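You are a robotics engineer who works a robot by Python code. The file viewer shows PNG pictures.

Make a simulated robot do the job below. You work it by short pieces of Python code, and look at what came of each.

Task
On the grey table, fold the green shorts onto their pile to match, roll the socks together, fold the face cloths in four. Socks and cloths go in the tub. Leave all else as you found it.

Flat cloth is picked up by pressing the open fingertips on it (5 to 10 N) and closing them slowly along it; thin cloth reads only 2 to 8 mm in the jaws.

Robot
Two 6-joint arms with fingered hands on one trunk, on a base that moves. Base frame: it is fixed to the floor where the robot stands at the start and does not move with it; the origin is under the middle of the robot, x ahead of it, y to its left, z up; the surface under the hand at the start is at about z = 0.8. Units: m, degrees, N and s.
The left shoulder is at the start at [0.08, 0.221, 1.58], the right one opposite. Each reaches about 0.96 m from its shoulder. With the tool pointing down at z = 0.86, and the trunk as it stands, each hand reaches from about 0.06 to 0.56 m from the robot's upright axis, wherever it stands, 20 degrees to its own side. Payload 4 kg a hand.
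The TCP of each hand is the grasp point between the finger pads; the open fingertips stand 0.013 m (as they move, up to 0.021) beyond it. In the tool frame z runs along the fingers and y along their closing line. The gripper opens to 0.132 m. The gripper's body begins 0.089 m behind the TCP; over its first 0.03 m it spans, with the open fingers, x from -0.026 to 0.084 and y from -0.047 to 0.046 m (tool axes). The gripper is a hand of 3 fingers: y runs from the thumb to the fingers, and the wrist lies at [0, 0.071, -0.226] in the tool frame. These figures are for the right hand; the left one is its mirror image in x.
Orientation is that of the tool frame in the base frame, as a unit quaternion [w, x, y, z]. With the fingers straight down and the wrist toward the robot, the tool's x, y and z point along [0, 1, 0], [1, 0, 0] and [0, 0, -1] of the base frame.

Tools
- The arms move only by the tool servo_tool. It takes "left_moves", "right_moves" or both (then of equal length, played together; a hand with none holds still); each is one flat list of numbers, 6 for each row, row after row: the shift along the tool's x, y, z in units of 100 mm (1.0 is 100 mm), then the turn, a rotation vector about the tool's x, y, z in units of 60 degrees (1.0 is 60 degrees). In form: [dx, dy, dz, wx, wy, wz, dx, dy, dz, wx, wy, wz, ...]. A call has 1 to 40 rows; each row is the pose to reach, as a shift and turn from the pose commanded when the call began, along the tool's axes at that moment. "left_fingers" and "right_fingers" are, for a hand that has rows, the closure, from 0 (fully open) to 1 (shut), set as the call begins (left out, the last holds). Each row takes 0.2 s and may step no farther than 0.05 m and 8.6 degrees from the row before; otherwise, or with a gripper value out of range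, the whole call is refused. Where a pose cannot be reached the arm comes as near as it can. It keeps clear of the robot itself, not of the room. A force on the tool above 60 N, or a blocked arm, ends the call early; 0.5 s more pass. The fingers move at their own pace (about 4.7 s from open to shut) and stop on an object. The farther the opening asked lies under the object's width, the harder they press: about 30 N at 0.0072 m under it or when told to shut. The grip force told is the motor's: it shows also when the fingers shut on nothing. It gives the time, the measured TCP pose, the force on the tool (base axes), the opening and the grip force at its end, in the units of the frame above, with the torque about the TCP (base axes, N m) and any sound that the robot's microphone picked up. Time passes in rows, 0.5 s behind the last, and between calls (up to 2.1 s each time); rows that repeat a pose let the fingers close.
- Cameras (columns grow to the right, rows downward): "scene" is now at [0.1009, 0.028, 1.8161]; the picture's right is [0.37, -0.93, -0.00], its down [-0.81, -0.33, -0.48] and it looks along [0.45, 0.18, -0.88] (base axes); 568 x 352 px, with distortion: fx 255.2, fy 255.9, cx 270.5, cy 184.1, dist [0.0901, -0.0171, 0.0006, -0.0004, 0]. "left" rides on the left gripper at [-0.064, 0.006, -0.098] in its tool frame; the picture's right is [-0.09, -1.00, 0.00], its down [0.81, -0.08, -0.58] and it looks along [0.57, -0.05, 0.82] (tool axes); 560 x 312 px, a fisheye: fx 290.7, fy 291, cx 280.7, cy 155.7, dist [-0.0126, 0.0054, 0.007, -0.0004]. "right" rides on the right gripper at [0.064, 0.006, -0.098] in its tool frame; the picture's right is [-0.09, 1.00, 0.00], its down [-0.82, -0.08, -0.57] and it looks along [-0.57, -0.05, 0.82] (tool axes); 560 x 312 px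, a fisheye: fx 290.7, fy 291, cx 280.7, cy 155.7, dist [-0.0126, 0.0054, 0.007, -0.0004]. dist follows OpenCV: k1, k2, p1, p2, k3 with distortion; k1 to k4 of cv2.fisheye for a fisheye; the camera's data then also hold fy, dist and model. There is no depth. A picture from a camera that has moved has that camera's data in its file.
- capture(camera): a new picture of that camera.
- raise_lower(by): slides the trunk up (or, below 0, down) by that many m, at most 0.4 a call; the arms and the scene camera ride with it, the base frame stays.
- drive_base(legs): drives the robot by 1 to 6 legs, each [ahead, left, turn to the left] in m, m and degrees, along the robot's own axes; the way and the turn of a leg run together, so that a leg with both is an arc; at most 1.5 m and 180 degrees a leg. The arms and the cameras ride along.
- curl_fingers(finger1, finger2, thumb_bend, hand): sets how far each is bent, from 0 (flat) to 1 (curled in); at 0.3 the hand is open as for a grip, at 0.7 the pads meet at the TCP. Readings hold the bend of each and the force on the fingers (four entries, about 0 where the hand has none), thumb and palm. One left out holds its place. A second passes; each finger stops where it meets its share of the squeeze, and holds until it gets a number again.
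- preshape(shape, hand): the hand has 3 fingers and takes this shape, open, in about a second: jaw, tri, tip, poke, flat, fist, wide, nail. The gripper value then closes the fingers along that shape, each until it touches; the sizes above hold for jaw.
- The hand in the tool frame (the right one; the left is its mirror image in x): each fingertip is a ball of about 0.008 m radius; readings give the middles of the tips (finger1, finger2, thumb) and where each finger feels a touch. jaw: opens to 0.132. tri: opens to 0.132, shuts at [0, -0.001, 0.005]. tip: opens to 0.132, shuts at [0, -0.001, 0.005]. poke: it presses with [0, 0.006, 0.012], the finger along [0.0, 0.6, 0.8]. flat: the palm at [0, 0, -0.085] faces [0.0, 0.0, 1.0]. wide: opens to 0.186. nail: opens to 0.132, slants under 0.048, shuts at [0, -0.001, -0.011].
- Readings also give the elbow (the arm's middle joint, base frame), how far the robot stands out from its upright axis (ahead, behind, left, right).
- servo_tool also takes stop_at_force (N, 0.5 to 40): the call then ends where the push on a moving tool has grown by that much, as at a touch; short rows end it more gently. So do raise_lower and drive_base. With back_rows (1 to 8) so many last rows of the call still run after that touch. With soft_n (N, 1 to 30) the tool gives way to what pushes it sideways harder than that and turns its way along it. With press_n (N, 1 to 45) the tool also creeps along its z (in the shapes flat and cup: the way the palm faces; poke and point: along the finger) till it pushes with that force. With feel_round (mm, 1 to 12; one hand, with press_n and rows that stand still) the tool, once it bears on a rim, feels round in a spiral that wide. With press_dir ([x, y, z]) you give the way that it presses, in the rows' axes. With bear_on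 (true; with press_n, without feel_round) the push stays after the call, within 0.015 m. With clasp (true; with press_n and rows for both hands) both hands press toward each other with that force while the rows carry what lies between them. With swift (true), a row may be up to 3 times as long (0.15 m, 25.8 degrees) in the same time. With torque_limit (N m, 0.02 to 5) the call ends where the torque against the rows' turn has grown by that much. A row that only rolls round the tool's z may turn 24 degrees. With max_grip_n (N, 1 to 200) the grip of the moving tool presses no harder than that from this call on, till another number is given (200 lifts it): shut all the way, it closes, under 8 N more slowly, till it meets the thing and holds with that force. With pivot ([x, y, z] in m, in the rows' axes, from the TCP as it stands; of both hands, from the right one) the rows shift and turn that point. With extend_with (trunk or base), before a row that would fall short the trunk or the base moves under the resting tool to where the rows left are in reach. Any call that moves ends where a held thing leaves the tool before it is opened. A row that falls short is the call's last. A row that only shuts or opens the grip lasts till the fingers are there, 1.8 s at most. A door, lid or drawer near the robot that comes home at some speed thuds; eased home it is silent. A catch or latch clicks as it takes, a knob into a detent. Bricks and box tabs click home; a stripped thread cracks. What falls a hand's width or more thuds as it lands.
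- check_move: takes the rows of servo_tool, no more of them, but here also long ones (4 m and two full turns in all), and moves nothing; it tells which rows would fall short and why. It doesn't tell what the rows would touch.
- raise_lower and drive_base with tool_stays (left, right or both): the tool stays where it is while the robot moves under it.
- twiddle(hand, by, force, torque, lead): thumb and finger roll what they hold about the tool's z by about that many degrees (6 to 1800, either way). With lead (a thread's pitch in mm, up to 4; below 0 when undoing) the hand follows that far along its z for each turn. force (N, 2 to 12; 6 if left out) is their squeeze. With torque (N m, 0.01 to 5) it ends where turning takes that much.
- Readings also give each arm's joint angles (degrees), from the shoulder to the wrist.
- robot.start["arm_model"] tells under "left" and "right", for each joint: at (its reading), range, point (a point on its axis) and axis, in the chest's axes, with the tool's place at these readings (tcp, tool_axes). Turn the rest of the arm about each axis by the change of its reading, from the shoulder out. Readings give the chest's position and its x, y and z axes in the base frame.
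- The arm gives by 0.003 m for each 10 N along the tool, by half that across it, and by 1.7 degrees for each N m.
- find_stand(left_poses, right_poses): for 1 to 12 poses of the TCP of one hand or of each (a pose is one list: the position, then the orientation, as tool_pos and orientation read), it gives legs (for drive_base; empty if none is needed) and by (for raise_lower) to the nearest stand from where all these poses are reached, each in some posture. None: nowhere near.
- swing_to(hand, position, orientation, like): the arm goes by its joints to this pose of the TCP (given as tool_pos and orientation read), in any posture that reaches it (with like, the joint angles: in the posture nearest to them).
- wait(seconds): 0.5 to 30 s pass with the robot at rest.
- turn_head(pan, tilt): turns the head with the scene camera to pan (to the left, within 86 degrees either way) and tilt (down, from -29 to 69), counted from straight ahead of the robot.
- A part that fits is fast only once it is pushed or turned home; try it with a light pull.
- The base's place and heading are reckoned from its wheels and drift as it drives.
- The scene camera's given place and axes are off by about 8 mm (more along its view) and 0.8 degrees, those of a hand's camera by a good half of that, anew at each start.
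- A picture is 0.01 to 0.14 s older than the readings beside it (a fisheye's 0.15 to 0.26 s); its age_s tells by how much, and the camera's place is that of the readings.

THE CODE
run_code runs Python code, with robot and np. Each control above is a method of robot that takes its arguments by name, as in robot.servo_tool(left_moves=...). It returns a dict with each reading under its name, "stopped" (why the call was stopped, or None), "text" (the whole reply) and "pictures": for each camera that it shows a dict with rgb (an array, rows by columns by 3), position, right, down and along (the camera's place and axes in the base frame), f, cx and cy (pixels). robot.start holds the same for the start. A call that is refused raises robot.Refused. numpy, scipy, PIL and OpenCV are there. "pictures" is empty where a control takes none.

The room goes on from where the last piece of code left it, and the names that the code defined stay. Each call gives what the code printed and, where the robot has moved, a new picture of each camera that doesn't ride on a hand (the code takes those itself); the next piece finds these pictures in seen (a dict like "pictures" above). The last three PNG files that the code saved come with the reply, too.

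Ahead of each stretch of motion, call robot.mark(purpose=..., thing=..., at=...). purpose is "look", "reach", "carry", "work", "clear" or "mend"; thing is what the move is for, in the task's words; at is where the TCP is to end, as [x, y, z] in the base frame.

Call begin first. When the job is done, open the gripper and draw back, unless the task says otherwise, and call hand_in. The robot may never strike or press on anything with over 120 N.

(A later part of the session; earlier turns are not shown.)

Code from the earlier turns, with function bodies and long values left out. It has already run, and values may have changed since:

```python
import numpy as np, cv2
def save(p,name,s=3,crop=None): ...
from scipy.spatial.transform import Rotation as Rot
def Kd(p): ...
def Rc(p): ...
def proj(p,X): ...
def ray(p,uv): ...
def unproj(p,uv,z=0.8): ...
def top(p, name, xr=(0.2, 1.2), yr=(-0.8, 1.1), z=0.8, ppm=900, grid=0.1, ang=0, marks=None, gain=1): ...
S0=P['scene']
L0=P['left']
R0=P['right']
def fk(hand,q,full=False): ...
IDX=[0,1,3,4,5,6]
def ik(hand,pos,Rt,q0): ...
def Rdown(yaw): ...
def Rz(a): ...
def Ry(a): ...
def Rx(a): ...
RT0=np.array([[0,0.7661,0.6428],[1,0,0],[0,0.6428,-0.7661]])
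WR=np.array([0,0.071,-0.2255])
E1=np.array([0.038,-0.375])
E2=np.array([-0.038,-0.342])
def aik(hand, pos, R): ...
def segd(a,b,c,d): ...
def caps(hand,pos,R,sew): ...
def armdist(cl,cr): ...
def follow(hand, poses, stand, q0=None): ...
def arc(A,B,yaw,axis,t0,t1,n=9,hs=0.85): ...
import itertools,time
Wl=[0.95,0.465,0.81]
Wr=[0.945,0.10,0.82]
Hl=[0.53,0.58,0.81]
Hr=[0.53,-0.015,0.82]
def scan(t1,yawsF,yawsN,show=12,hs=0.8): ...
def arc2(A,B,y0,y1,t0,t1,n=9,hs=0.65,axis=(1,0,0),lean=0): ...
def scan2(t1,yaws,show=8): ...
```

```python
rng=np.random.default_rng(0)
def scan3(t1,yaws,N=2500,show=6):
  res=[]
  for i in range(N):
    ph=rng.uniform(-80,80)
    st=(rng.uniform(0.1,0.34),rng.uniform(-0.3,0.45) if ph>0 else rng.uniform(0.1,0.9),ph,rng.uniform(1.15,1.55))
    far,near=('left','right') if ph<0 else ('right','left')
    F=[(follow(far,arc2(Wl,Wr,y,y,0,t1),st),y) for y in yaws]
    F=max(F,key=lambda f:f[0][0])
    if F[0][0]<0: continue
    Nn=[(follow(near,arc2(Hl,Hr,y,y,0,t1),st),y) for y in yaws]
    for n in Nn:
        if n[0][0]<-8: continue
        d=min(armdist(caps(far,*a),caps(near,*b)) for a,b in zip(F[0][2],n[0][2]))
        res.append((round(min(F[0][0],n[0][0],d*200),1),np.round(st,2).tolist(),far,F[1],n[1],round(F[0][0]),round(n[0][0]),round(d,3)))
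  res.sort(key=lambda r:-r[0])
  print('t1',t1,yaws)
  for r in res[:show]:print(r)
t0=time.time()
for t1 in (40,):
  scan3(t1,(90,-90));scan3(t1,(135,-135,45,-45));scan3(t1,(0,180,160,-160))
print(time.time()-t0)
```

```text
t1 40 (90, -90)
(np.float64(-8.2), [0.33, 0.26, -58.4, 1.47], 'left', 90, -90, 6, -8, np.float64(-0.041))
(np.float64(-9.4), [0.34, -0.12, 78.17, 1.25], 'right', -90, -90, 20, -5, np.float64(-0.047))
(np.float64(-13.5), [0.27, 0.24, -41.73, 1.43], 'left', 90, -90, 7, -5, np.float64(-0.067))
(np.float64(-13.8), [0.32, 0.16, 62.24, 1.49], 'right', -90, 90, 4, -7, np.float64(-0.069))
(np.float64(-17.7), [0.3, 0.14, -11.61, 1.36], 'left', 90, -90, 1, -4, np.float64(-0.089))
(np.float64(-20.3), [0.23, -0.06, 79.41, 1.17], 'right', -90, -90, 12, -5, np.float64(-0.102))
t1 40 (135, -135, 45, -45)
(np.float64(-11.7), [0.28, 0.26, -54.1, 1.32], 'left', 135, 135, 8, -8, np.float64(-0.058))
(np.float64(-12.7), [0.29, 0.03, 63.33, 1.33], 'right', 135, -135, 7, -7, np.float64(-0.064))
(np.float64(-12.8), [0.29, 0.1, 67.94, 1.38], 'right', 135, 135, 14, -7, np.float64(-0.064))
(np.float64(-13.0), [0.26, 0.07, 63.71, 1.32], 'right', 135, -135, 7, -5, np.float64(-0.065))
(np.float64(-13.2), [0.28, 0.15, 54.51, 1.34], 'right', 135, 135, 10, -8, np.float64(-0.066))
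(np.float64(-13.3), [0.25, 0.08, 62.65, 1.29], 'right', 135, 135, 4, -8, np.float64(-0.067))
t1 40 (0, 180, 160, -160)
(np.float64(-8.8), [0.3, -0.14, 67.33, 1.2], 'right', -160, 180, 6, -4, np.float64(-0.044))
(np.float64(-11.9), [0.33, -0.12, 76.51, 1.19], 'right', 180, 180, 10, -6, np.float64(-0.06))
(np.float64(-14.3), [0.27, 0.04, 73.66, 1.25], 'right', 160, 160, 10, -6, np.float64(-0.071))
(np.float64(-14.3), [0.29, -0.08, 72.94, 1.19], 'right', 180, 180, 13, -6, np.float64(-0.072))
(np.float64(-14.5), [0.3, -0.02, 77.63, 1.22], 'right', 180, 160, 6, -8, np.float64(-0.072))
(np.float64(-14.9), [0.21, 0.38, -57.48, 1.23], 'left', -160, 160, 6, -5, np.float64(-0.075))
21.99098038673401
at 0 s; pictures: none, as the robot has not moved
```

```python
def relpath(A,B,y,t1,D,h):
    # path as seen from the first stand: base carries the middle D
    A=np.array(A);B=np.array(B)+[0,D,0];M=(A+B)/2+[0,0,h];out=[]
    for s in np.linspace(0,1,7):
        p=A+(B-A)*s;p[2]=A[2]+h*np.sin(np.pi*s)**0.8 if 0<s<1 else p[2]
        out.append((p,Rx(t1*s)@Rdown(y)))
    return out
def scan4(t1,yaws,D,N=2500,show=7):
  res=[]
  for i in range(N):
    ph=rng.uniform(-60,60)
    st=(rng.uniform(0.1,0.32),rng.uniform(-0.1,0.6) if ph>0 else rng.uniform(0.3,0.95),ph,rng.uniform(1.15,1.55))
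    far,near=('left','right') if ph<0 else ('right','left')
    F=[(follow(far,relpath(Wl,Wr,y,t1,D,0.11),st),y) for y in yaws]
    F=max(F,key=lambda f:f[0][0])
    if F[0][0]<0: continue
    Nn=[(follow(near,relpath(Hl,Hr,y,t1,D,0.19),st),y) for y in yaws]
    for n in Nn:
        if n[0][0]<-3: continue
        d=min(armdist(caps(far,*a),caps(near,*b)) for a,b in zip(F[0][2],n[0][2]))
        res.append((float(round(min(F[0][0],n[0][0],d*200),1)),np.round(st,2).tolist(),far,F[1],n[1],round(F[0][0]),round(n[0][0]),float(round(d,3))))
  res.sort(key=lambda r:-r[0])
  print('t1',t1,yaws,D)
  for r in res[:show]:print(r)
for D in (0.26,):
  scan4(45,(90,-90),D);scan4(45,(135,-135,45,-45),D);scan4(45,(0,180,160,-160),D,4000)
```

```text
t1 45 (90, -90) 0.26
(3.4, [0.3, -0.08, 59.52, 1.18], 'right', -90, -90, 27, 9, 0.017)
(1.1, [0.32, -0.02, 54.51, 1.2], 'right', -90, -90, 28, 4, 0.006)
(0.7, [0.29, -0.04, 58.86, 1.34], 'right', -90, -90, 1, 10, 0.026)
(0.6, [0.3, -0.01, 55.1, 1.29], 'right', -90, -90, 28, 3, 0.003)
(-0.4, [0.31, 0.01, 51.42, 1.38], 'right', -90, -90, 5, 0, 0.038)
(-1.0, [0.32, 0.21, 40.18, 1.49], 'right', -90, 90, 16, -1, 0.023)
(-2.5, [0.3, 0.08, 58.8, 1.44], 'right', -90, -90, 28, -2, -0.012)
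t1 45 (135, -135, 45, -45) 0.26
(2.9, [0.27, 0.15, 53.29, 1.52], 'right', -135, 135, 5, 3, 0.028)
(0.4, [0.29, 0.18, 52.84, 1.49], 'right', -135, 135, 3, 0, 0.005)
(0.1, [0.28, 0.13, 59.3, 1.45], 'right', 135, 135, 4, 15, 0.0)
(-0.2, [0.23, 0.19, 43.01, 1.44], 'right', -135, 135, 7, 4, -0.001)
(-1.5, [0.28, 0.59, -40.48, 1.26], 'left', 135, -135, 0, 1, -0.007)
(-1.5, [0.3, 0.09, 51.84, 1.29], 'right', -45, -135, 8, -1, 0.034)
(-1.7, [0.29, 0.18, 52.84, 1.49], 'right', -135, -135, 3, 5, -0.009)
t1 45 (0, 180, 160, -160) 0.26
(10.8, [0.29, -0.02, 57.91, 1.34], 'right', -160, 160, 11, 12, 0.065)
(4.4, [0.27, -0.01, 53.23, 1.3], 'right', -160, 160, 13, 4, 0.053)
(4.3, [0.24, -0.05, 59.6, 1.2], 'right', -160, 180, 17, 4, 0.037)
(3.8, [0.24, -0.02, 57.23, 1.21], 'right', -160, 180, 17, 4, 0.026)
(2.9, [0.25, -0.02, 54.38, 1.28], 'right', -160, 160, 11, 3, 0.047)
(2.6, [0.27, 0.05, 56.7, 1.34], 'right', 180, 160, 28, 5, 0.013)
(1.5, [0.29, 0.03, 58.9, 1.39], 'right', 180, 160, 18, 1, 0.024)
at 0 s; pictures: none, as the robot has not moved
```

```python
Wl=[0.935,0.465,0.815];Wr=[0.935,0.10,0.825];Hl=[0.545,0.58,0.815];Hr=[0.545,-0.015,0.825]
def score1(x,verbose=False):
    st=x[:4];yf,yn,D=x[4:7]
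    if st[0]>0.31 or abs(abs(yf)-180)>20 or abs(abs(yn)-180)>20 or D>0.3: return -200
    F=follow('right',relpath(Wl,Wr,yf,45,D,0.11),st);N=follow('left',relpath(Hl,Hr,yn,45,D,0.19),st)
    if F[1] is None or N[1] is None: return -100
    d=min(armdist(caps('right',*a),caps('left',*b)) for a,b in zip(F[2],N[2]))
    if verbose: print(np.round(F[1].T).astype(int),'\n',np.round(N[1].T).astype(int),d)
    return min(F[0],N[0],d*200)-0.1*(abs(abs(yf)-180)+abs(abs(yn)-180))
def hill(f,x,sig,n=1200):
    x=np.array(x,float);b=f(x)
    for i in range(n):
        y=x+np.array(sig)*rng.normal(size=len(x))*rng.choice([1,0.3,0.1]);s=f(y)
        if s>b: x,b=y,s
    return x,b
x1,b=hill(score1,[0.29,-0.02,58,1.34,-165,165,0.26],[.03,.04,6,.04,6,6,.02]);print(x1,b);score1(x1,True)
# phase 2: waist grasp, lift, lay
def score2(x,verbose=False):
    u0,cz,yl,yr=x
    if u0>0.32: return -200
    st=(u0,0.185,0,cz)
    pl=[(np.array([u,0.255,z]),Ry(-t)@Rdown(yl)) for u,z,t in((0.955,0.88,0),(0.955,0.81,0),(0.93,0.81,0),(0.88,1.0,10))]
    pr=[(np.array([u,0.115,z]),Ry(-t)@Rdown(yr)) for u,z,t in((0.955,0.88,0),(0.955,0.81,0),(0.93,0.81,0),(0.88,1.0,10))]
    F=follow('right',pr,st);N=follow('left',pl,st)
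    if F[1] is None or N[1] is None: return -100
    d=min(armdist(caps('right',*a),caps('left',*b)) for a,b in zip(F[2],N[2]))
    if verbose: print(np.round(F[1].T).astype(int),'\n',np.round(N[1].T).astype(int),d)
    return min(F[0],N[0],d*400)-0.2*(abs(abs(yl)-180)+abs(abs(yr)-180))
for a,b_ in((170,-170),(-170,170)):
    x2,b=hill(score2,[0.3,1.3,a,b_],[.03,.04,6,6],500);print(x2,b);score2(x2,True)
print(unproj(R0,[[60,200],[50,260],[78,250],[25,200]],0.0),unproj(L0,[[530,300],[555,270]],0.0))
```

```text
[   0.31    -0.095   69.267    1.322 -167.24   171.109    0.299] 16.432223252396128
[[   9   11   13   16   18   21   23]
 [  47   39   34   29   24   18   13]
 [  41   65   78   86   91   91   85]
 [ -32  -25  -20  -16  -11   -6    0]
 [ -62  -70  -72  -69  -62  -50  -34]
 [-124 -131 -132 -132 -130 -129 -129]] 
 [[-12 -16 -21 -28 -36 -45 -56]
 [ 47  35  31  25  16   5  -4]
 [ 41  80  98 111 118 119 108]
 [ 38  31  24  16   6  -6 -22]
 [-73 -89 -95 -96 -90 -76 -56]
 [107 122 127 129 129 133 146]] 0.09575705842854987
[   0.308    1.491  179.463 -178.866] 12.493986182693526
[[ -17  -17  -18  -21]
 [  23   28   22    7]
 [  63   44   53  104]
 [ -13  -18  -17  -17]
 [ -49  -34  -38  -64]
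 [-159 -153 -153 -159]] 
 [[ -17  -17  -17  -21]
 [  23   28   22    7]
 [  64   44   53  104]
 [ -14  -18  -18  -17]
 [ -49  -34  -38  -64]
 [-159 -152 -153 -159]] 0.03207039136207653
[   0.303    1.499 -180.421  180.988] 12.41659798465488
[[ -17  -17  -17  -21]
 [  25   30   24    7]
 [  60   39   49  102]
 [ -14  -19  -18  -17]
 [ -47  -31  -36  -62]
 [-158 -151 -152 -159]] 
 [[ -16  -16  -17  -21]
 [  24   30   24    7]
 [  61   39   49  102]
 [ -14  -20  -19  -18]
 [ -47  -32  -36  -62]
 [-158 -151 -152 -158]] 0.03174602889783678
[[-0.964 -0.97   0.   ]
 [-1.745 -1.735  0.   ]
 [-1.175 -1.509  0.   ]
 [-1.391 -0.973  0.   ]] [[-3.296  3.182  0.   ]
 [-3.025  2.41   0.   ]]
at 0 s; pictures: none, as the robot has not moved
```

```python
ALPHA=11.5
def T2B(p): return Rz(ALPHA)@np.asarray(p,float)
def B2T(p): return np.asarray(p,float)@Rz(ALPHA)
ST={'r':robot.start}
def upd(r,show=True):
    if 'left_tool_pos' in r: ST['r']=r
    if show: status()
    return r
def pose(h):
    r=ST['r'];q=r[h+'_orientation']
    return Rz(-ALPHA)@np.array(r[h+'_tool_pos']),Rz(-ALPHA)@Rot.from_quat([q[1],q[2],q[3],q[0]]).as_matrix()
def stand():
    r=ST['r'];c=B2T(r['chest position']);a=r['chest axes'][0]
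    b=r['robot x, y, heading'];bt=B2T([b[0],b[1],0])
    return np.array([bt[0],bt[1],b[2]-ALPHA,c[2]])
def q6(h): return np.array(ST['r'][h+'_joint angles'])[IDX]
def status():
    r=ST['r'];print('t',r['t'],'stopped',r['stopped'],'stand',stand())
    for h in('left','right'):
        p,R=pose(h)
        print(h,'p',np.round(p,4).tolist(),'z',np.round(R[:,2],2),'yaw',round(np.degrees(np.arctan2(R[1,1],R[0,1])),1),'F',r[h+'_ft_force'],'w',r[h+'_gripper_width'],'g',r[h+'_gripper_force'],'ff',r[h+'_finger forces'],'q',np.round(q6(h)).astype(int))
def leg_to(u,v,ph,frm=None):
    s=stand() if frm is None else frm
    d=(Rz(-s[2])@np.array([u-s[0],v-s[1],0]));th=ph-s[2];t=np.radians(th)
    k=1 if abs(t)<1e-6 else (t/2)/np.sin(t/2)
    w=Rz(-th/2)@d*k
    return [float(w[0]),float(w[1]),float(th)]
def mark(purpose,thing,at): robot.mark(purpose=purpose,thing=thing,at=[float(x) for x in T2B(at)])
def s1(x): return score1(np.r_[0.29,x]) if x[5]<=0.285 else -200
xx,b=hill(s1,[-0.08,66,1.33,-167,171,0.28],[.04,5,.04,6,6,.01],600);print(xx,b);score1(np.r_[0.29,xx],True)
print('right wall',B2T(unproj(R0,[[150,212],[250,197]],0.0)))
print(leg_to(0.29,xx[0],xx[1]))
mark('reach','green shorts',[0.93,0.465,0.95])
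r=upd(robot.drive_base(legs=[leg_to(0.29,xx[0],xx[1])]));print(r['text'][:300])
```

```text
[  -0.107   67.98     1.261 -160.717  179.758    0.277] 13.591969706481146
[[   9   12   14   16   19   22   25]
 [  51   44   39   35   28   21   15]
 [  43   66   79   88   93   95   92]
 [ -27  -21  -15  -10   -5    0    8]
 [ -64  -72  -74  -72  -66  -55  -40]
 [-135 -141 -142 -141 -140 -139 -142]] 
 [[-12 -16 -22 -29 -38 -48 -59]
 [ 47  40  36  31  23  11  -1]
 [ 50  83 100 112 120 122 114]
 [ 34  26  19  10   0 -12 -29]
 [-75 -90 -97 -99 -95 -81 -63]
 [121 133 138 138 138 141 155]] 0.07836795613916742
right wall [[-0.482 -0.995  0.   ]
 [ 0.121 -1.031  0.   ]]
[0.22091121143902137, -0.24992869769113416, 79.67965988905951]
t 4.0 stopped None stand [ 0.29  -0.101 68.4    1.58 ]
left p [0.0785, 0.4853, 0.899] z [ 0.  0. -1.] yaw 68.5 F [1.2, -0.2, 0.7] w 0.1319 g 0.0 ff [0.0, 0.0, 0.1, 0.0, 0.0, 0.0] q [  23   21   56  -16 -113  -24]
right p [0.5688, 0.3913, 0.9498] z [ 0. -0. -1.] yaw 68.5 F [-0.1, -0.1, 0.6] w 0.1319 g 0.0 ff [0.0, 0.0, 0.0, 0.1, 0.1, 0.0] q [ -14   34   43   10 -116   16]
t: 4.0
left_tool_pos: [-0.0198, 0.4912, 0.899]
left_orientation: [0.0, 0.087, 0.996, 0.0]
left_ft_force: [1.2, -0.2, 0.7]
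left_wrist_torque: [0.05, 0.2, -0.04]
left_gripper_width: 0.1319
left_gripper_force: 0.0
left_shape: jaw
left_bend: [0.3, 0.3, 0.3]
left_finger forces: [0.0, 0.0, 0.1, 0.0, 0.0,
at 4 s; pictures: scene
```

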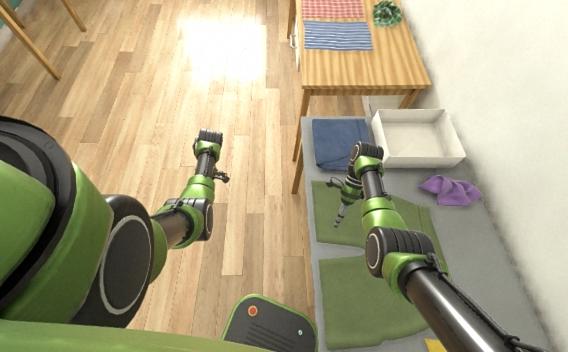

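```python
def toT(p):
    q=dict(p)
    for k in('position','right','down','along'): q[k]=B2T(p[k])
    return q
def cap(c): return toT(robot.capture(camera=c)['pictures'][c])
S0t,L0t,R0t=toT(S0),toT(L0),toT(R0)
S1=cap('scene');R1=cap('right')
top(S1,'a.png',xr=(0.4,1.25),yr=(-0.15,1.15),ppm=1200)
top(S0t,'b.png',xr=(0.4,1.25),yr=(-0.15,1.15),ppm=1200)
save(S1,'c.png',7,(295,95,495,225))
```

```text
at 4 s; pictures: a.png, b.png, c.png
```

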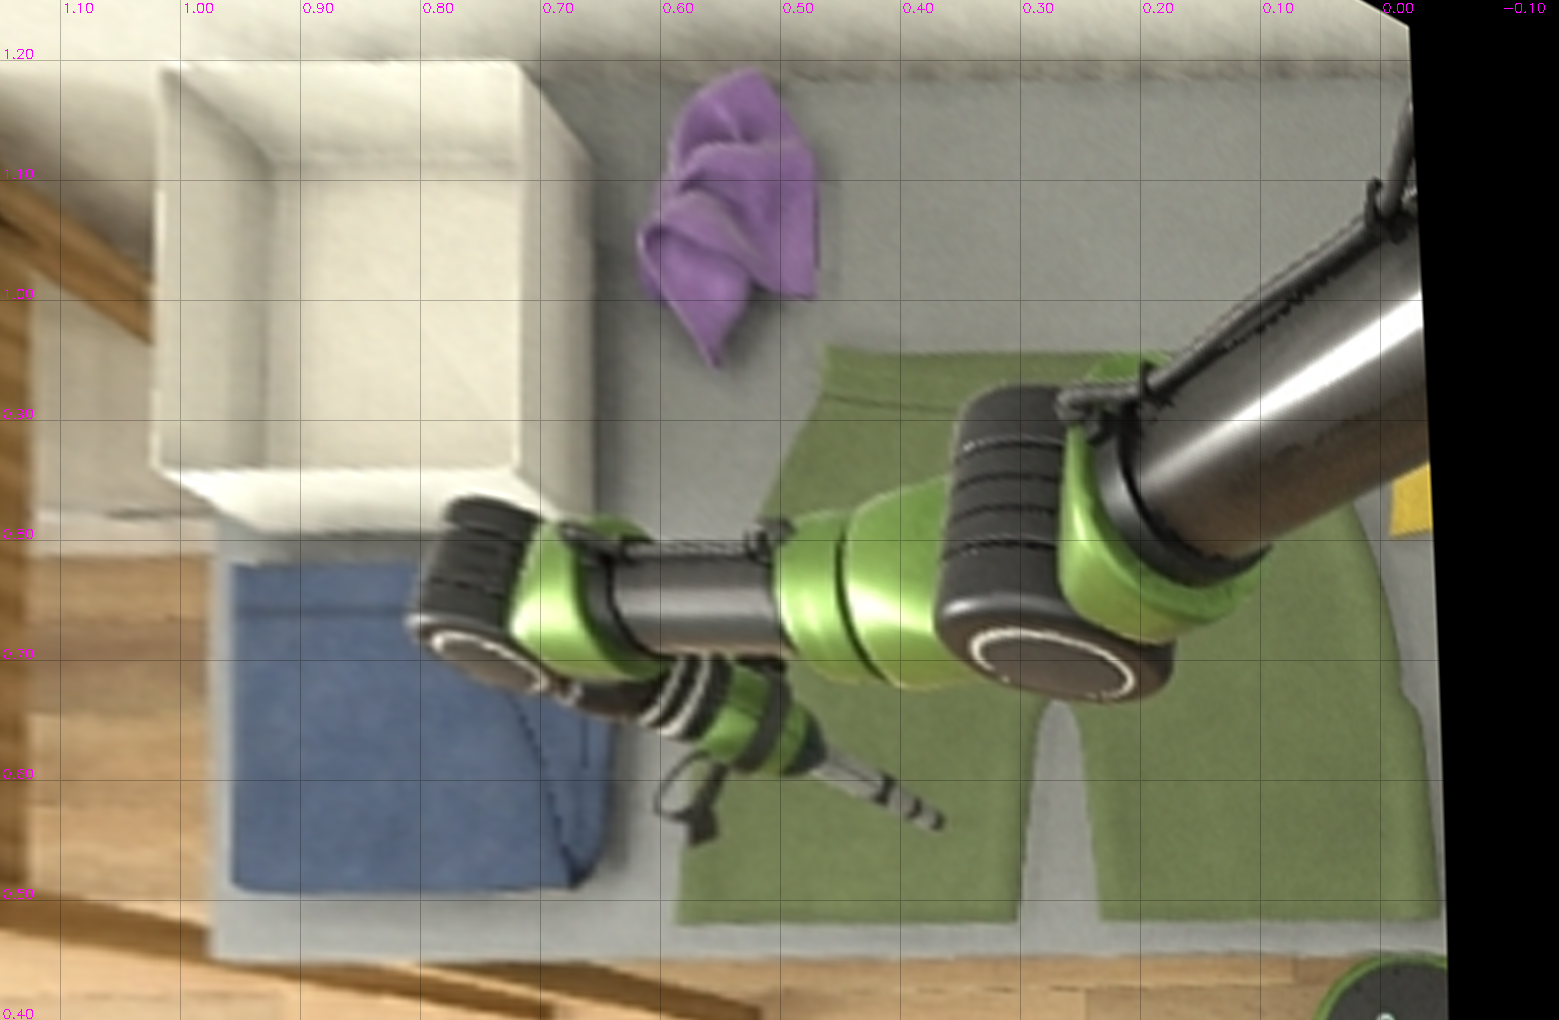

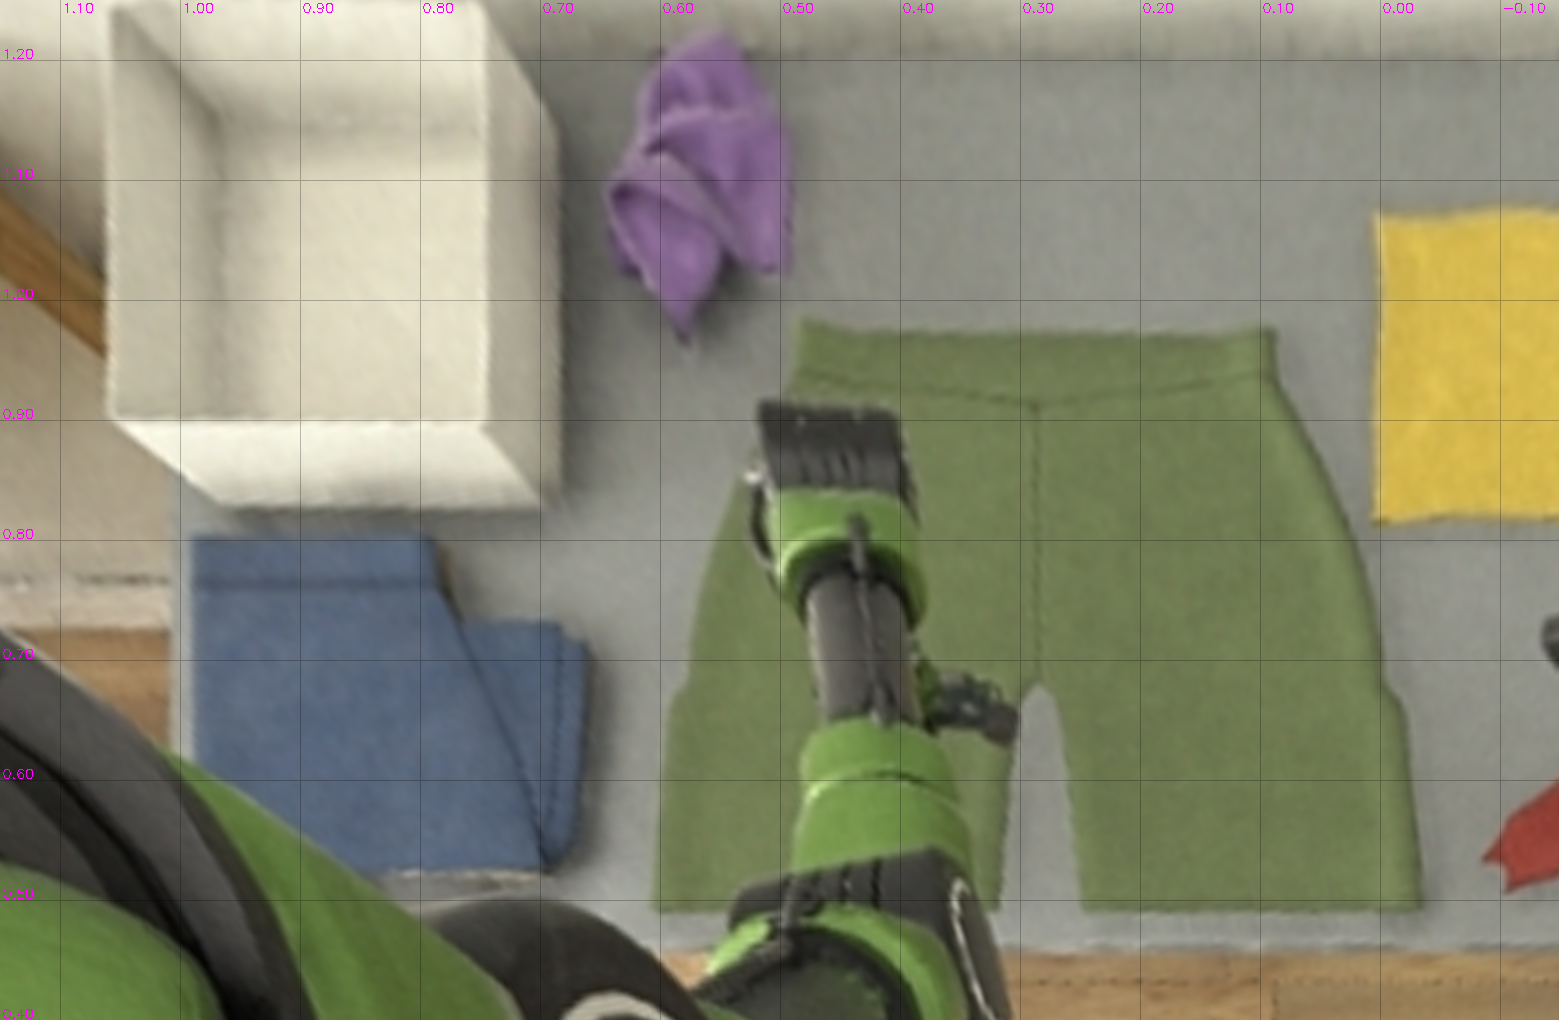

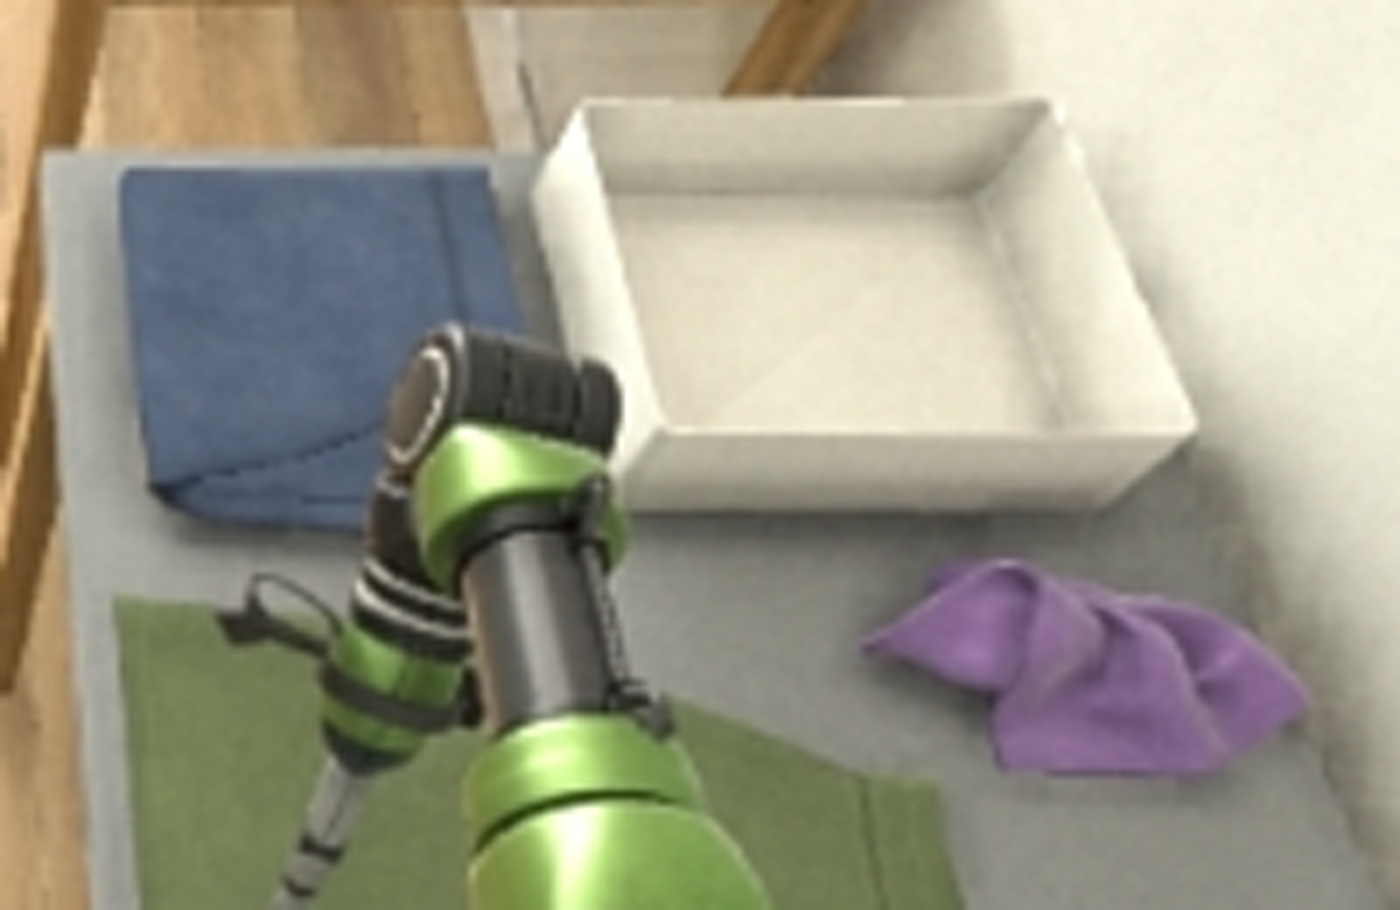

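```python
from scipy.spatial.transform import Slerp
def q7(q): o=np.zeros(7);o[IDX]=q;return o
def fkc(hand,q):
    sg=1 if hand=='left' else -1
    S=np.array([0.0753,0.2194 if sg>0 else -0.2222,0]);A=Rz(sg*q[0])@Ry(-q[1]);E=S+A@np.array([E1[0],0,E1[1]])
    B=A@Ry(-q[2]);W=E+B@np.array([E2[0],0,E2[1]]);R=B@Rz(sg*q[3])@Ry(-q[4])@Rz(sg*q[5])@RT0
    U,_,Vt=np.linalg.svd(R);R=U@Vt
    return W-R@WR,R,(S,E,W)
def c2T(p,R,st=None):
    st=stand() if st is None else st
    return Rz(st[2])@p+np.array([st[0],st[1],st[3]]),Rz(st[2])@R
def T2c(p,R,st=None):
    st=stand() if st is None else st
    return Rz(-st[2])@(np.asarray(p)-np.array([st[0],st[1],st[3]])),Rz(-st[2])@R
def rows_of(h,poses,frm=None):
    p0,R0_=pose(h) if frm is None else frm;o=[]
    for p,R in poses:
        o+=list(R0_.T@(np.asarray(p)-p0)/0.1)+list(np.degrees(Rot.from_matrix(R0_.T@R).as_rotvec())/60)
    return [float(x) for x in o]
def steps(start,poses):
    P_=[start]+list(poses)
    return (max(np.linalg.norm(np.asarray(b[0])-a[0]) for a,b in zip(P_,P_[1:])),
            max(np.degrees(Rot.from_matrix(a[1].T@b[1]).magnitude()) for a,b in zip(P_,P_[1:])))
def ease(n,e=0.15):
    t=np.linspace(0,1,401);v=np.clip(np.minimum(t,1-t)/e+0.25,0,1);s=np.r_[0,np.cumsum((v[1:]+v[:-1])/2)];s/=s[-1]
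    return np.interp(np.arange(1,n+1)/n,t,s)
def sample(funs,vmax=0.047,wmax=8.2,nmin=1,e=0.15):
    # funs: {hand: f(s)->(p,R)}; equalised speed, common timing
    S=np.linspace(0,1,161);D={h:[f(s) for s in S] for h,f in funs.items()}
    c=np.zeros(160)
    for h,L in D.items():
        c=np.maximum(c,[max(np.linalg.norm(b[0]-a[0])/vmax,np.degrees(Rot.from_matrix(a[1].T@b[1]).magnitude())/wmax) for a,b in zip(L,L[1:])])
    C=np.r_[0,np.cumsum(c+1e-9)];n=max(nmin,int(np.ceil(C[-1])))
    while True:
        ss=np.interp(ease(n,e)*C[-1],C,S);out={h:[f(s) for s in ss] for h,f in funs.items()}
        if all((lambda t:t[0]<=vmax+.001 and t[1]<=wmax+.1)(steps(funs[h](0),out[h])) for h in funs): return out
        n+=1
def jfun(h,p1,R1,q1=None,lift=0,via=None,frm=None,st=None):
    # joint-space path from the present pose to (p1,R1), ends matched exactly
    q0=q6(h) if frm is None else frm[2];p0,R0_=pose(h) if frm is None else frm[:2]
    sols=aik(h,*T2c(p1,R1,st));ref=q0 if q1 is None else np.array(q1)
    sols=[s for s in sols if s[1]>0];qe=min(sols,key=lambda s:np.abs(s[0]-ref).sum())[0]
    a=c2T(*fkc(h,q0)[:2],st);b=c2T(*fkc(h,qe)[:2],st)
    ra=Rot.from_matrix(R0_@a[1].T).as_rotvec();rb=Rot.from_matrix(R1@b[1].T).as_rotvec()
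    def f(s):
        q=q0+(qe-q0)*s
        if via is not None: q=q+np.array(via)*np.sin(np.pi*s)
        p,R=c2T(*fkc(h,q)[:2],st)
        return p+(p0-a[0])*(1-s)+(np.asarray(p1)-b[0])*s+np.array([0,0,lift*np.sin(np.pi*s)]),Rot.from_rotvec(ra*(1-s)+rb*s).as_matrix()@R
    f.qe=qe
    return f
def sfun(way):
    # smooth path through [(p,R),...]
    from scipy.interpolate import PchipInterpolator as PI
    P_=np.array([w[0] for w in way],float);Rs=Rot.from_matrix(np.array([w[1] for w in way]))
    t=np.linspace(0,1,len(way));ip=PI(t,P_);sl=Slerp(t,Rs)
    return lambda s:(ip(s),sl(float(np.clip(s,0,1))).as_matrix())
def check(tr):
    r=robot.check_move(**{h+'_moves':rows_of(h,P_) for h,P_ in tr.items()});print('check:',r['text'][:700]);return r
def run(tr,show=True,**kw):
    n=len(next(iter(tr.values())))
    r=robot.servo_tool(**{h+'_moves':rows_of(h,P_) for h,P_ in tr.items()},**kw);upd(r,show)
    extra=[l for l in r['text'].split('\n') if not l.startswith(('left_','right_','t:','trunk','robot x','stands','chest','head'))]
    if extra: print(n,'rows;',extra)
    return r
def model(tr,st=None):
    st=stand() if st is None else st;o={}
    for h,P_ in tr.items():
        m,Q,C=follow(h,P_,st,q6(h));o[h]=C
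        print(h,len(P_),'margin',round(m,1),'' if Q is None else (np.round(Q.min(0)),np.round(Q.max(0))),'zmin',round(min(p[2] for p,_ in P_),3))
    if len(o)==2 and all(v is not None for v in o.values()): print('armdist',round(min(armdist(caps('left',*a),caps('right',*b)) for a,b in zip(o['left'],o['right'])),3))
Wl=[0.915,0.448,0.815];Wr=[0.915,0.095,0.825];Hl=[0.535,0.568,0.815];Hr=[0.535,-0.025,0.825]
for cz in(1.26,1.3,1.34):
  for yf,yn in((-167,171),(-170,180),(180,180),(-165,165)):
    print(cz,yf,yn,round(score1(np.array([0.29,-0.101,68.4,cz,yf,yn,0.28])),1))
CZ=1.31;YF=-169;YN=172
dz=1.58-CZ
fl=jfun('left',[0.51,0.568,0.87+dz],Rdown(YN),[-12,47,50,34,-75,121]);fr=jfun('right',[0.94,0.448,0.87+dz],Rdown(YF),[9,51,43,-27,-64,-135])
print(fl.qe,fr.qe)
tr=sample({'left':fl,'right':fr});model(tr);check(tr)
for h in tr: print(np.array([p for p,_ in tr[h]][::3]))
```

```text
1.26 -167 171 7.8
1.26 -170 180 13.0
1.26 180 180 14.0
1.26 -165 165 4.1
1.3 -167 171 13.1
1.3 -170 180 10.9
1.3 180 180 11.9
1.3 -165 165 9.4
1.34 -167 171 13.0
1.34 -170 180 6.4
1.34 180 180 7.4
1.34 -165 165 8.5
[-10.128  41.887  61.029  36.183 -85.361 116.463] [  10.745   47.81    50.077  -29.705  -70.615 -130.215]
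left 19 margin 3.5 (array([ -10.,   23.,   53.,  -14., -111.,  -20.]), array([ 22.,  42.,  61.,  36., -85., 116.])) zmin 0.902
right 19 margin 2.5 (array([ -14.,   37.,   38.,  -30., -112., -130.]), array([ 11.,  48.,  50.,   9., -71.,  12.])) zmin 0.952
armdist 0.286
check: every row is in reach
left fingertips at the last pose, as now bent (base frame): [[0.314, 0.665, 1.136], [0.315, 0.641, 1.136], [0.463, 0.662, 1.137]]
right fingertips at the last pose, as now bent (base frame): [[0.769, 0.586, 1.135], [0.76, 0.608, 1.135], [0.902, 0.654, 1.136]]
[[0.085 0.497 0.902]
 [0.132 0.565 0.932]
 [0.194 0.615 0.973]
 [0.266 0.636 1.015]
 [0.35  0.631 1.058]
 [0.441 0.602 1.102]
 [0.51  0.568 1.14 ]]
[[0.574 0.401 0.952]
 [0.613 0.457 0.976]
 [0.662 0.495 1.009]
 [0.72  0.508 1.044]
 [0.791 0.499 1.076]
 [0.873 0.474 1.11 ]
 [0.94  0.448 1.14 ]]
at 4 s; pictures: scene
```

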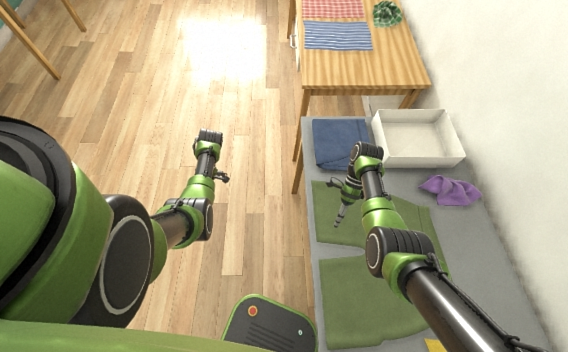

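```python
mark('reach','green shorts',[0.94,0.448,1.14])
r=run(tr,left_fingers=0.55,right_fingers=0.55)
print(r['left_fingertips'],r['right_fingertips'],r['left_bend'])
S2=cap('scene');L2=cap('left');R2=cap('right')
save(L2,'l.png',2.5);save(R2,'r.png',2.5);save(S2,'s.png',2.5)
```

```text
t 9.0 stopped None stand [ 0.29  -0.101 68.4    1.58 ]
left p [0.5114, 0.5668, 1.141] z [-0.  0. -1.] yaw 172.1 F [0.2, 0.8, 0.2] w 0.0587 g 0.1 ff [0.0, 0.0, 0.0, 0.0, 0.0, 0.0] q [-11  40  65  36 -86 118]
right p [0.941, 0.4466, 1.1398] z [-0.  0. -1.] yaw -169.1 F [0.3, -0.1, 0.1] w 0.0582 g 0.1 ff [0.0, 0.0, 0.0, 0.0, 0.0, 0.0] q [  11   46   55  -29  -72 -132]
19 rows; ["left joints allow a turn about the tool's z of: [60.0, -50.0]", "right joints allow a turn about the tool's z of: [40.0, -30.0]"]
[[-0.0114, 0.0373, 0.0047], [0.0121, 0.0368, 0.0048], [-0.0003, -0.0382, 0.004]] [[0.0118, 0.037, 0.0062], [-0.0114, 0.0363, 0.0055], [0.0005, -0.0385, 0.0036]] [0.52, 0.52, 0.52]
at 9 s; pictures: scene, l.png, r.png, s.png
```

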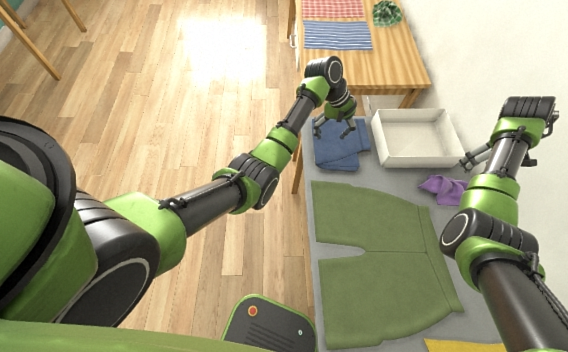

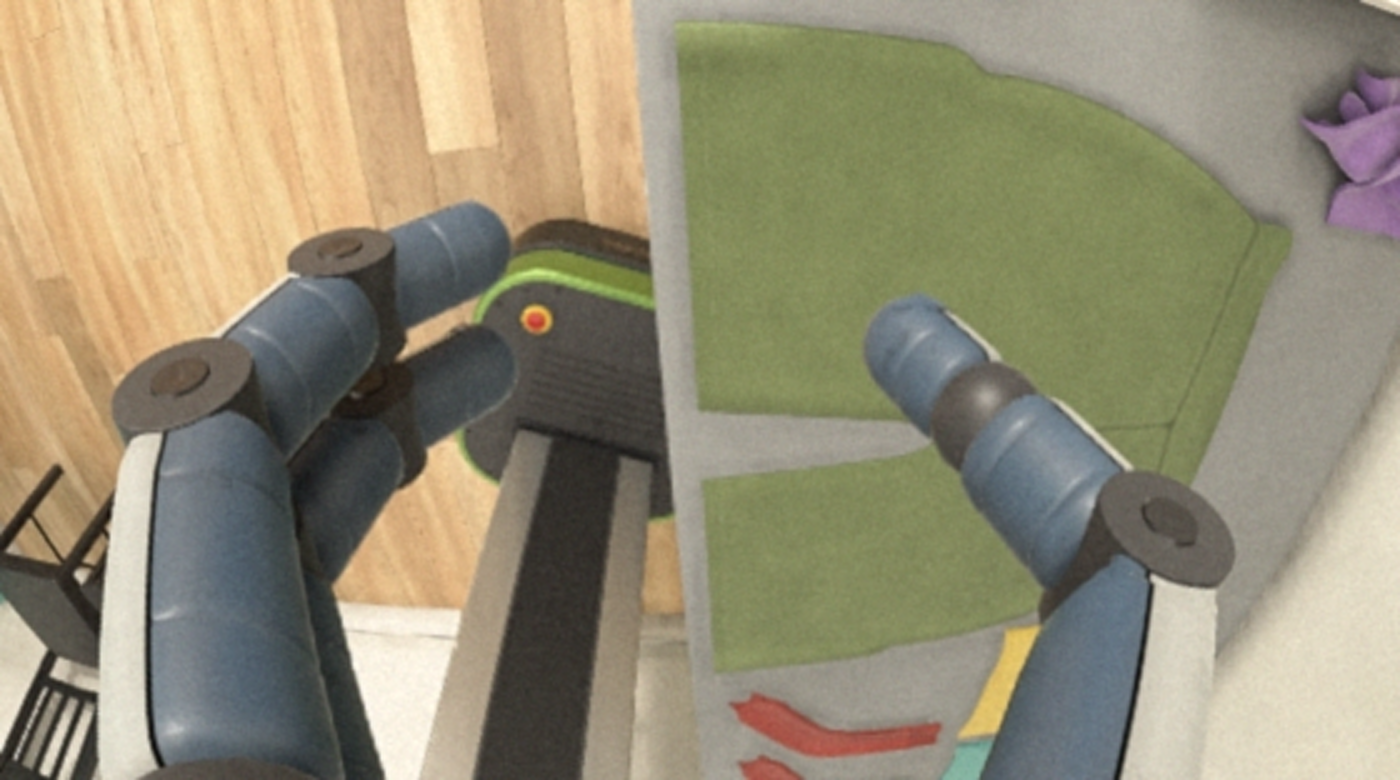

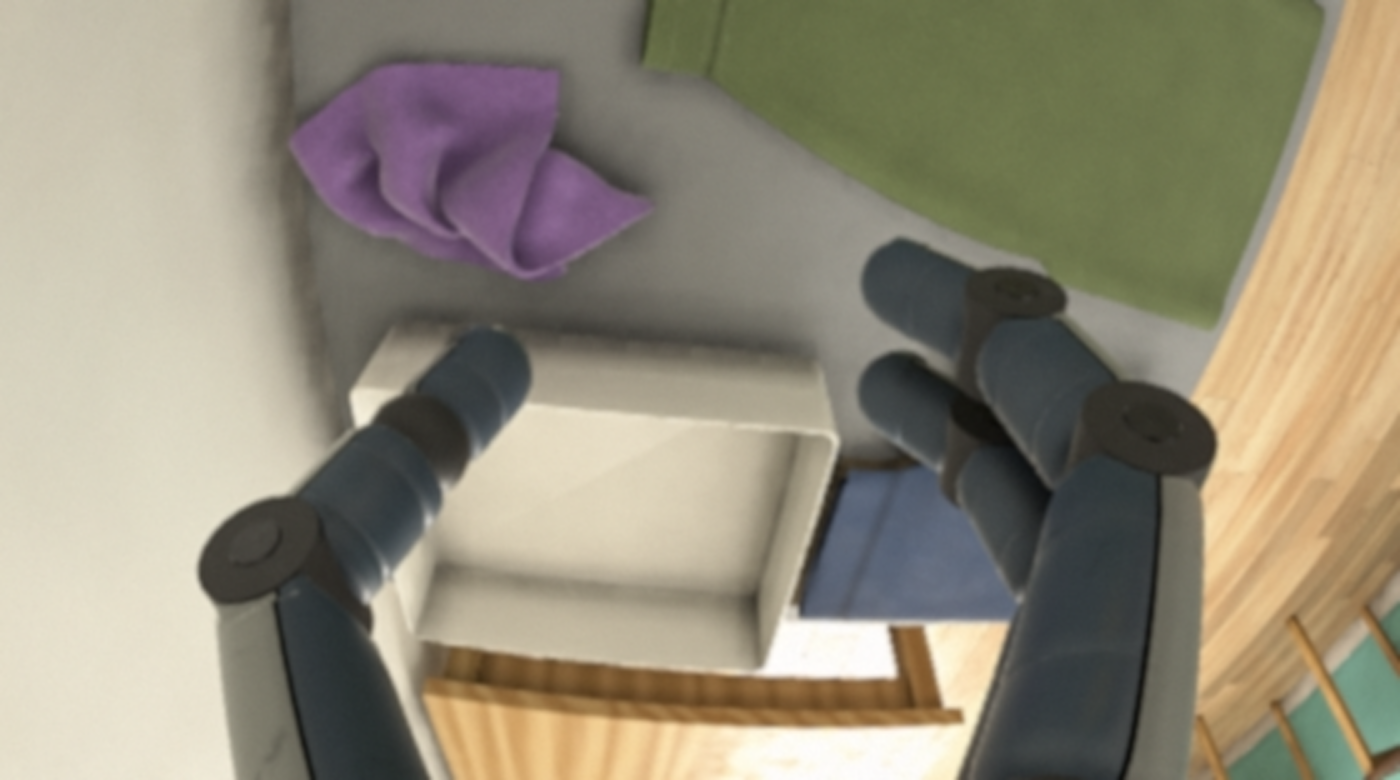

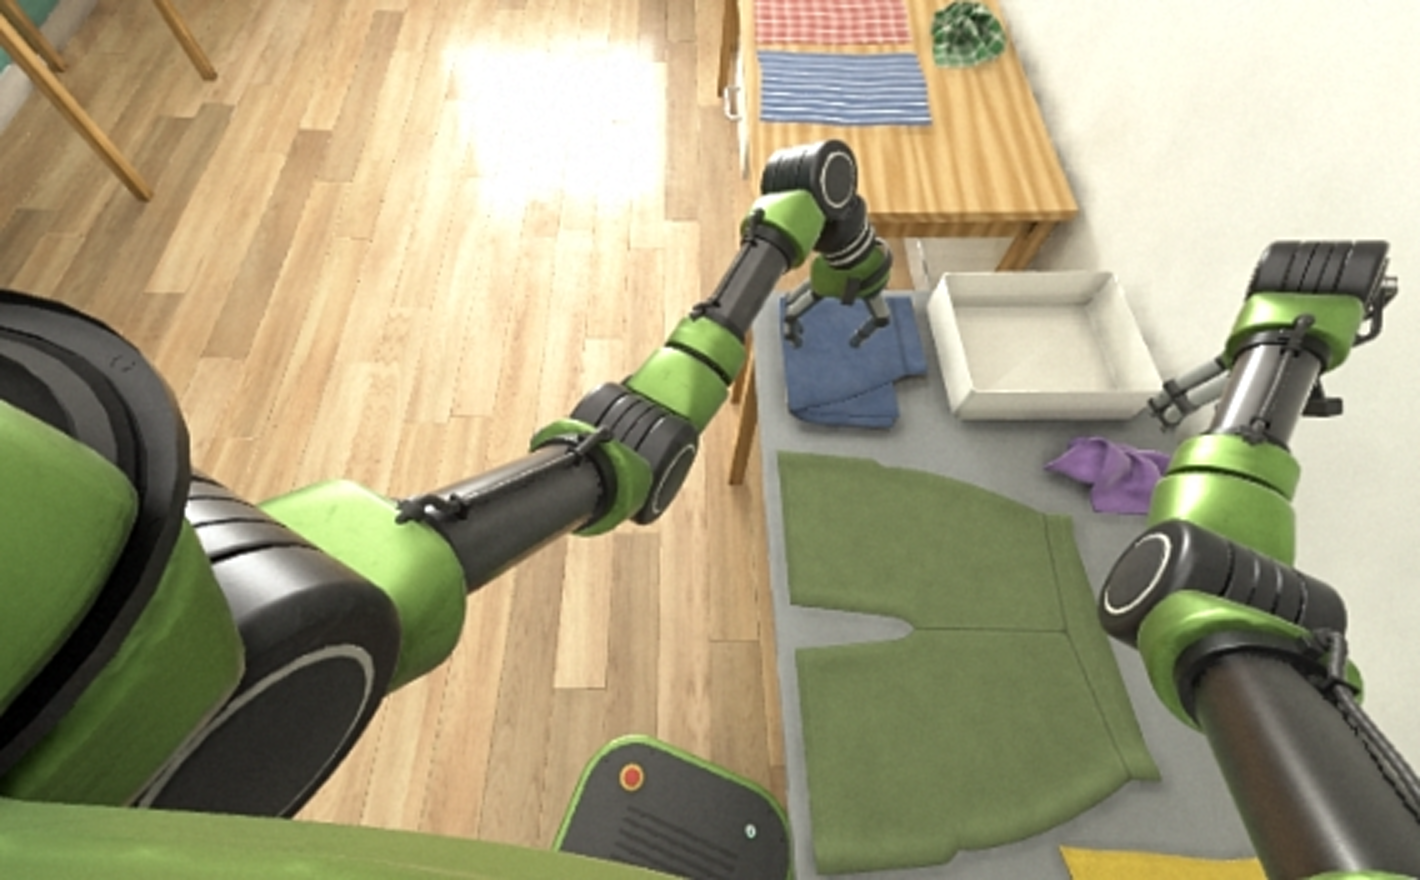

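```python
top(S2,'a.png',xr=(0.42,1.22),yr=(-0.1,0.72),ppm=1400,grid=0.05)
top(L2,'b.png',xr=(0.42,1.22),yr=(-0.1,0.72),ppm=1400,grid=0.05)
top(R2,'c.png',xr=(0.42,1.22),yr=(-0.1,0.72),ppm=1400,grid=0.05)
```

```text
at 9 s; pictures: a.png, b.png, c.png
```

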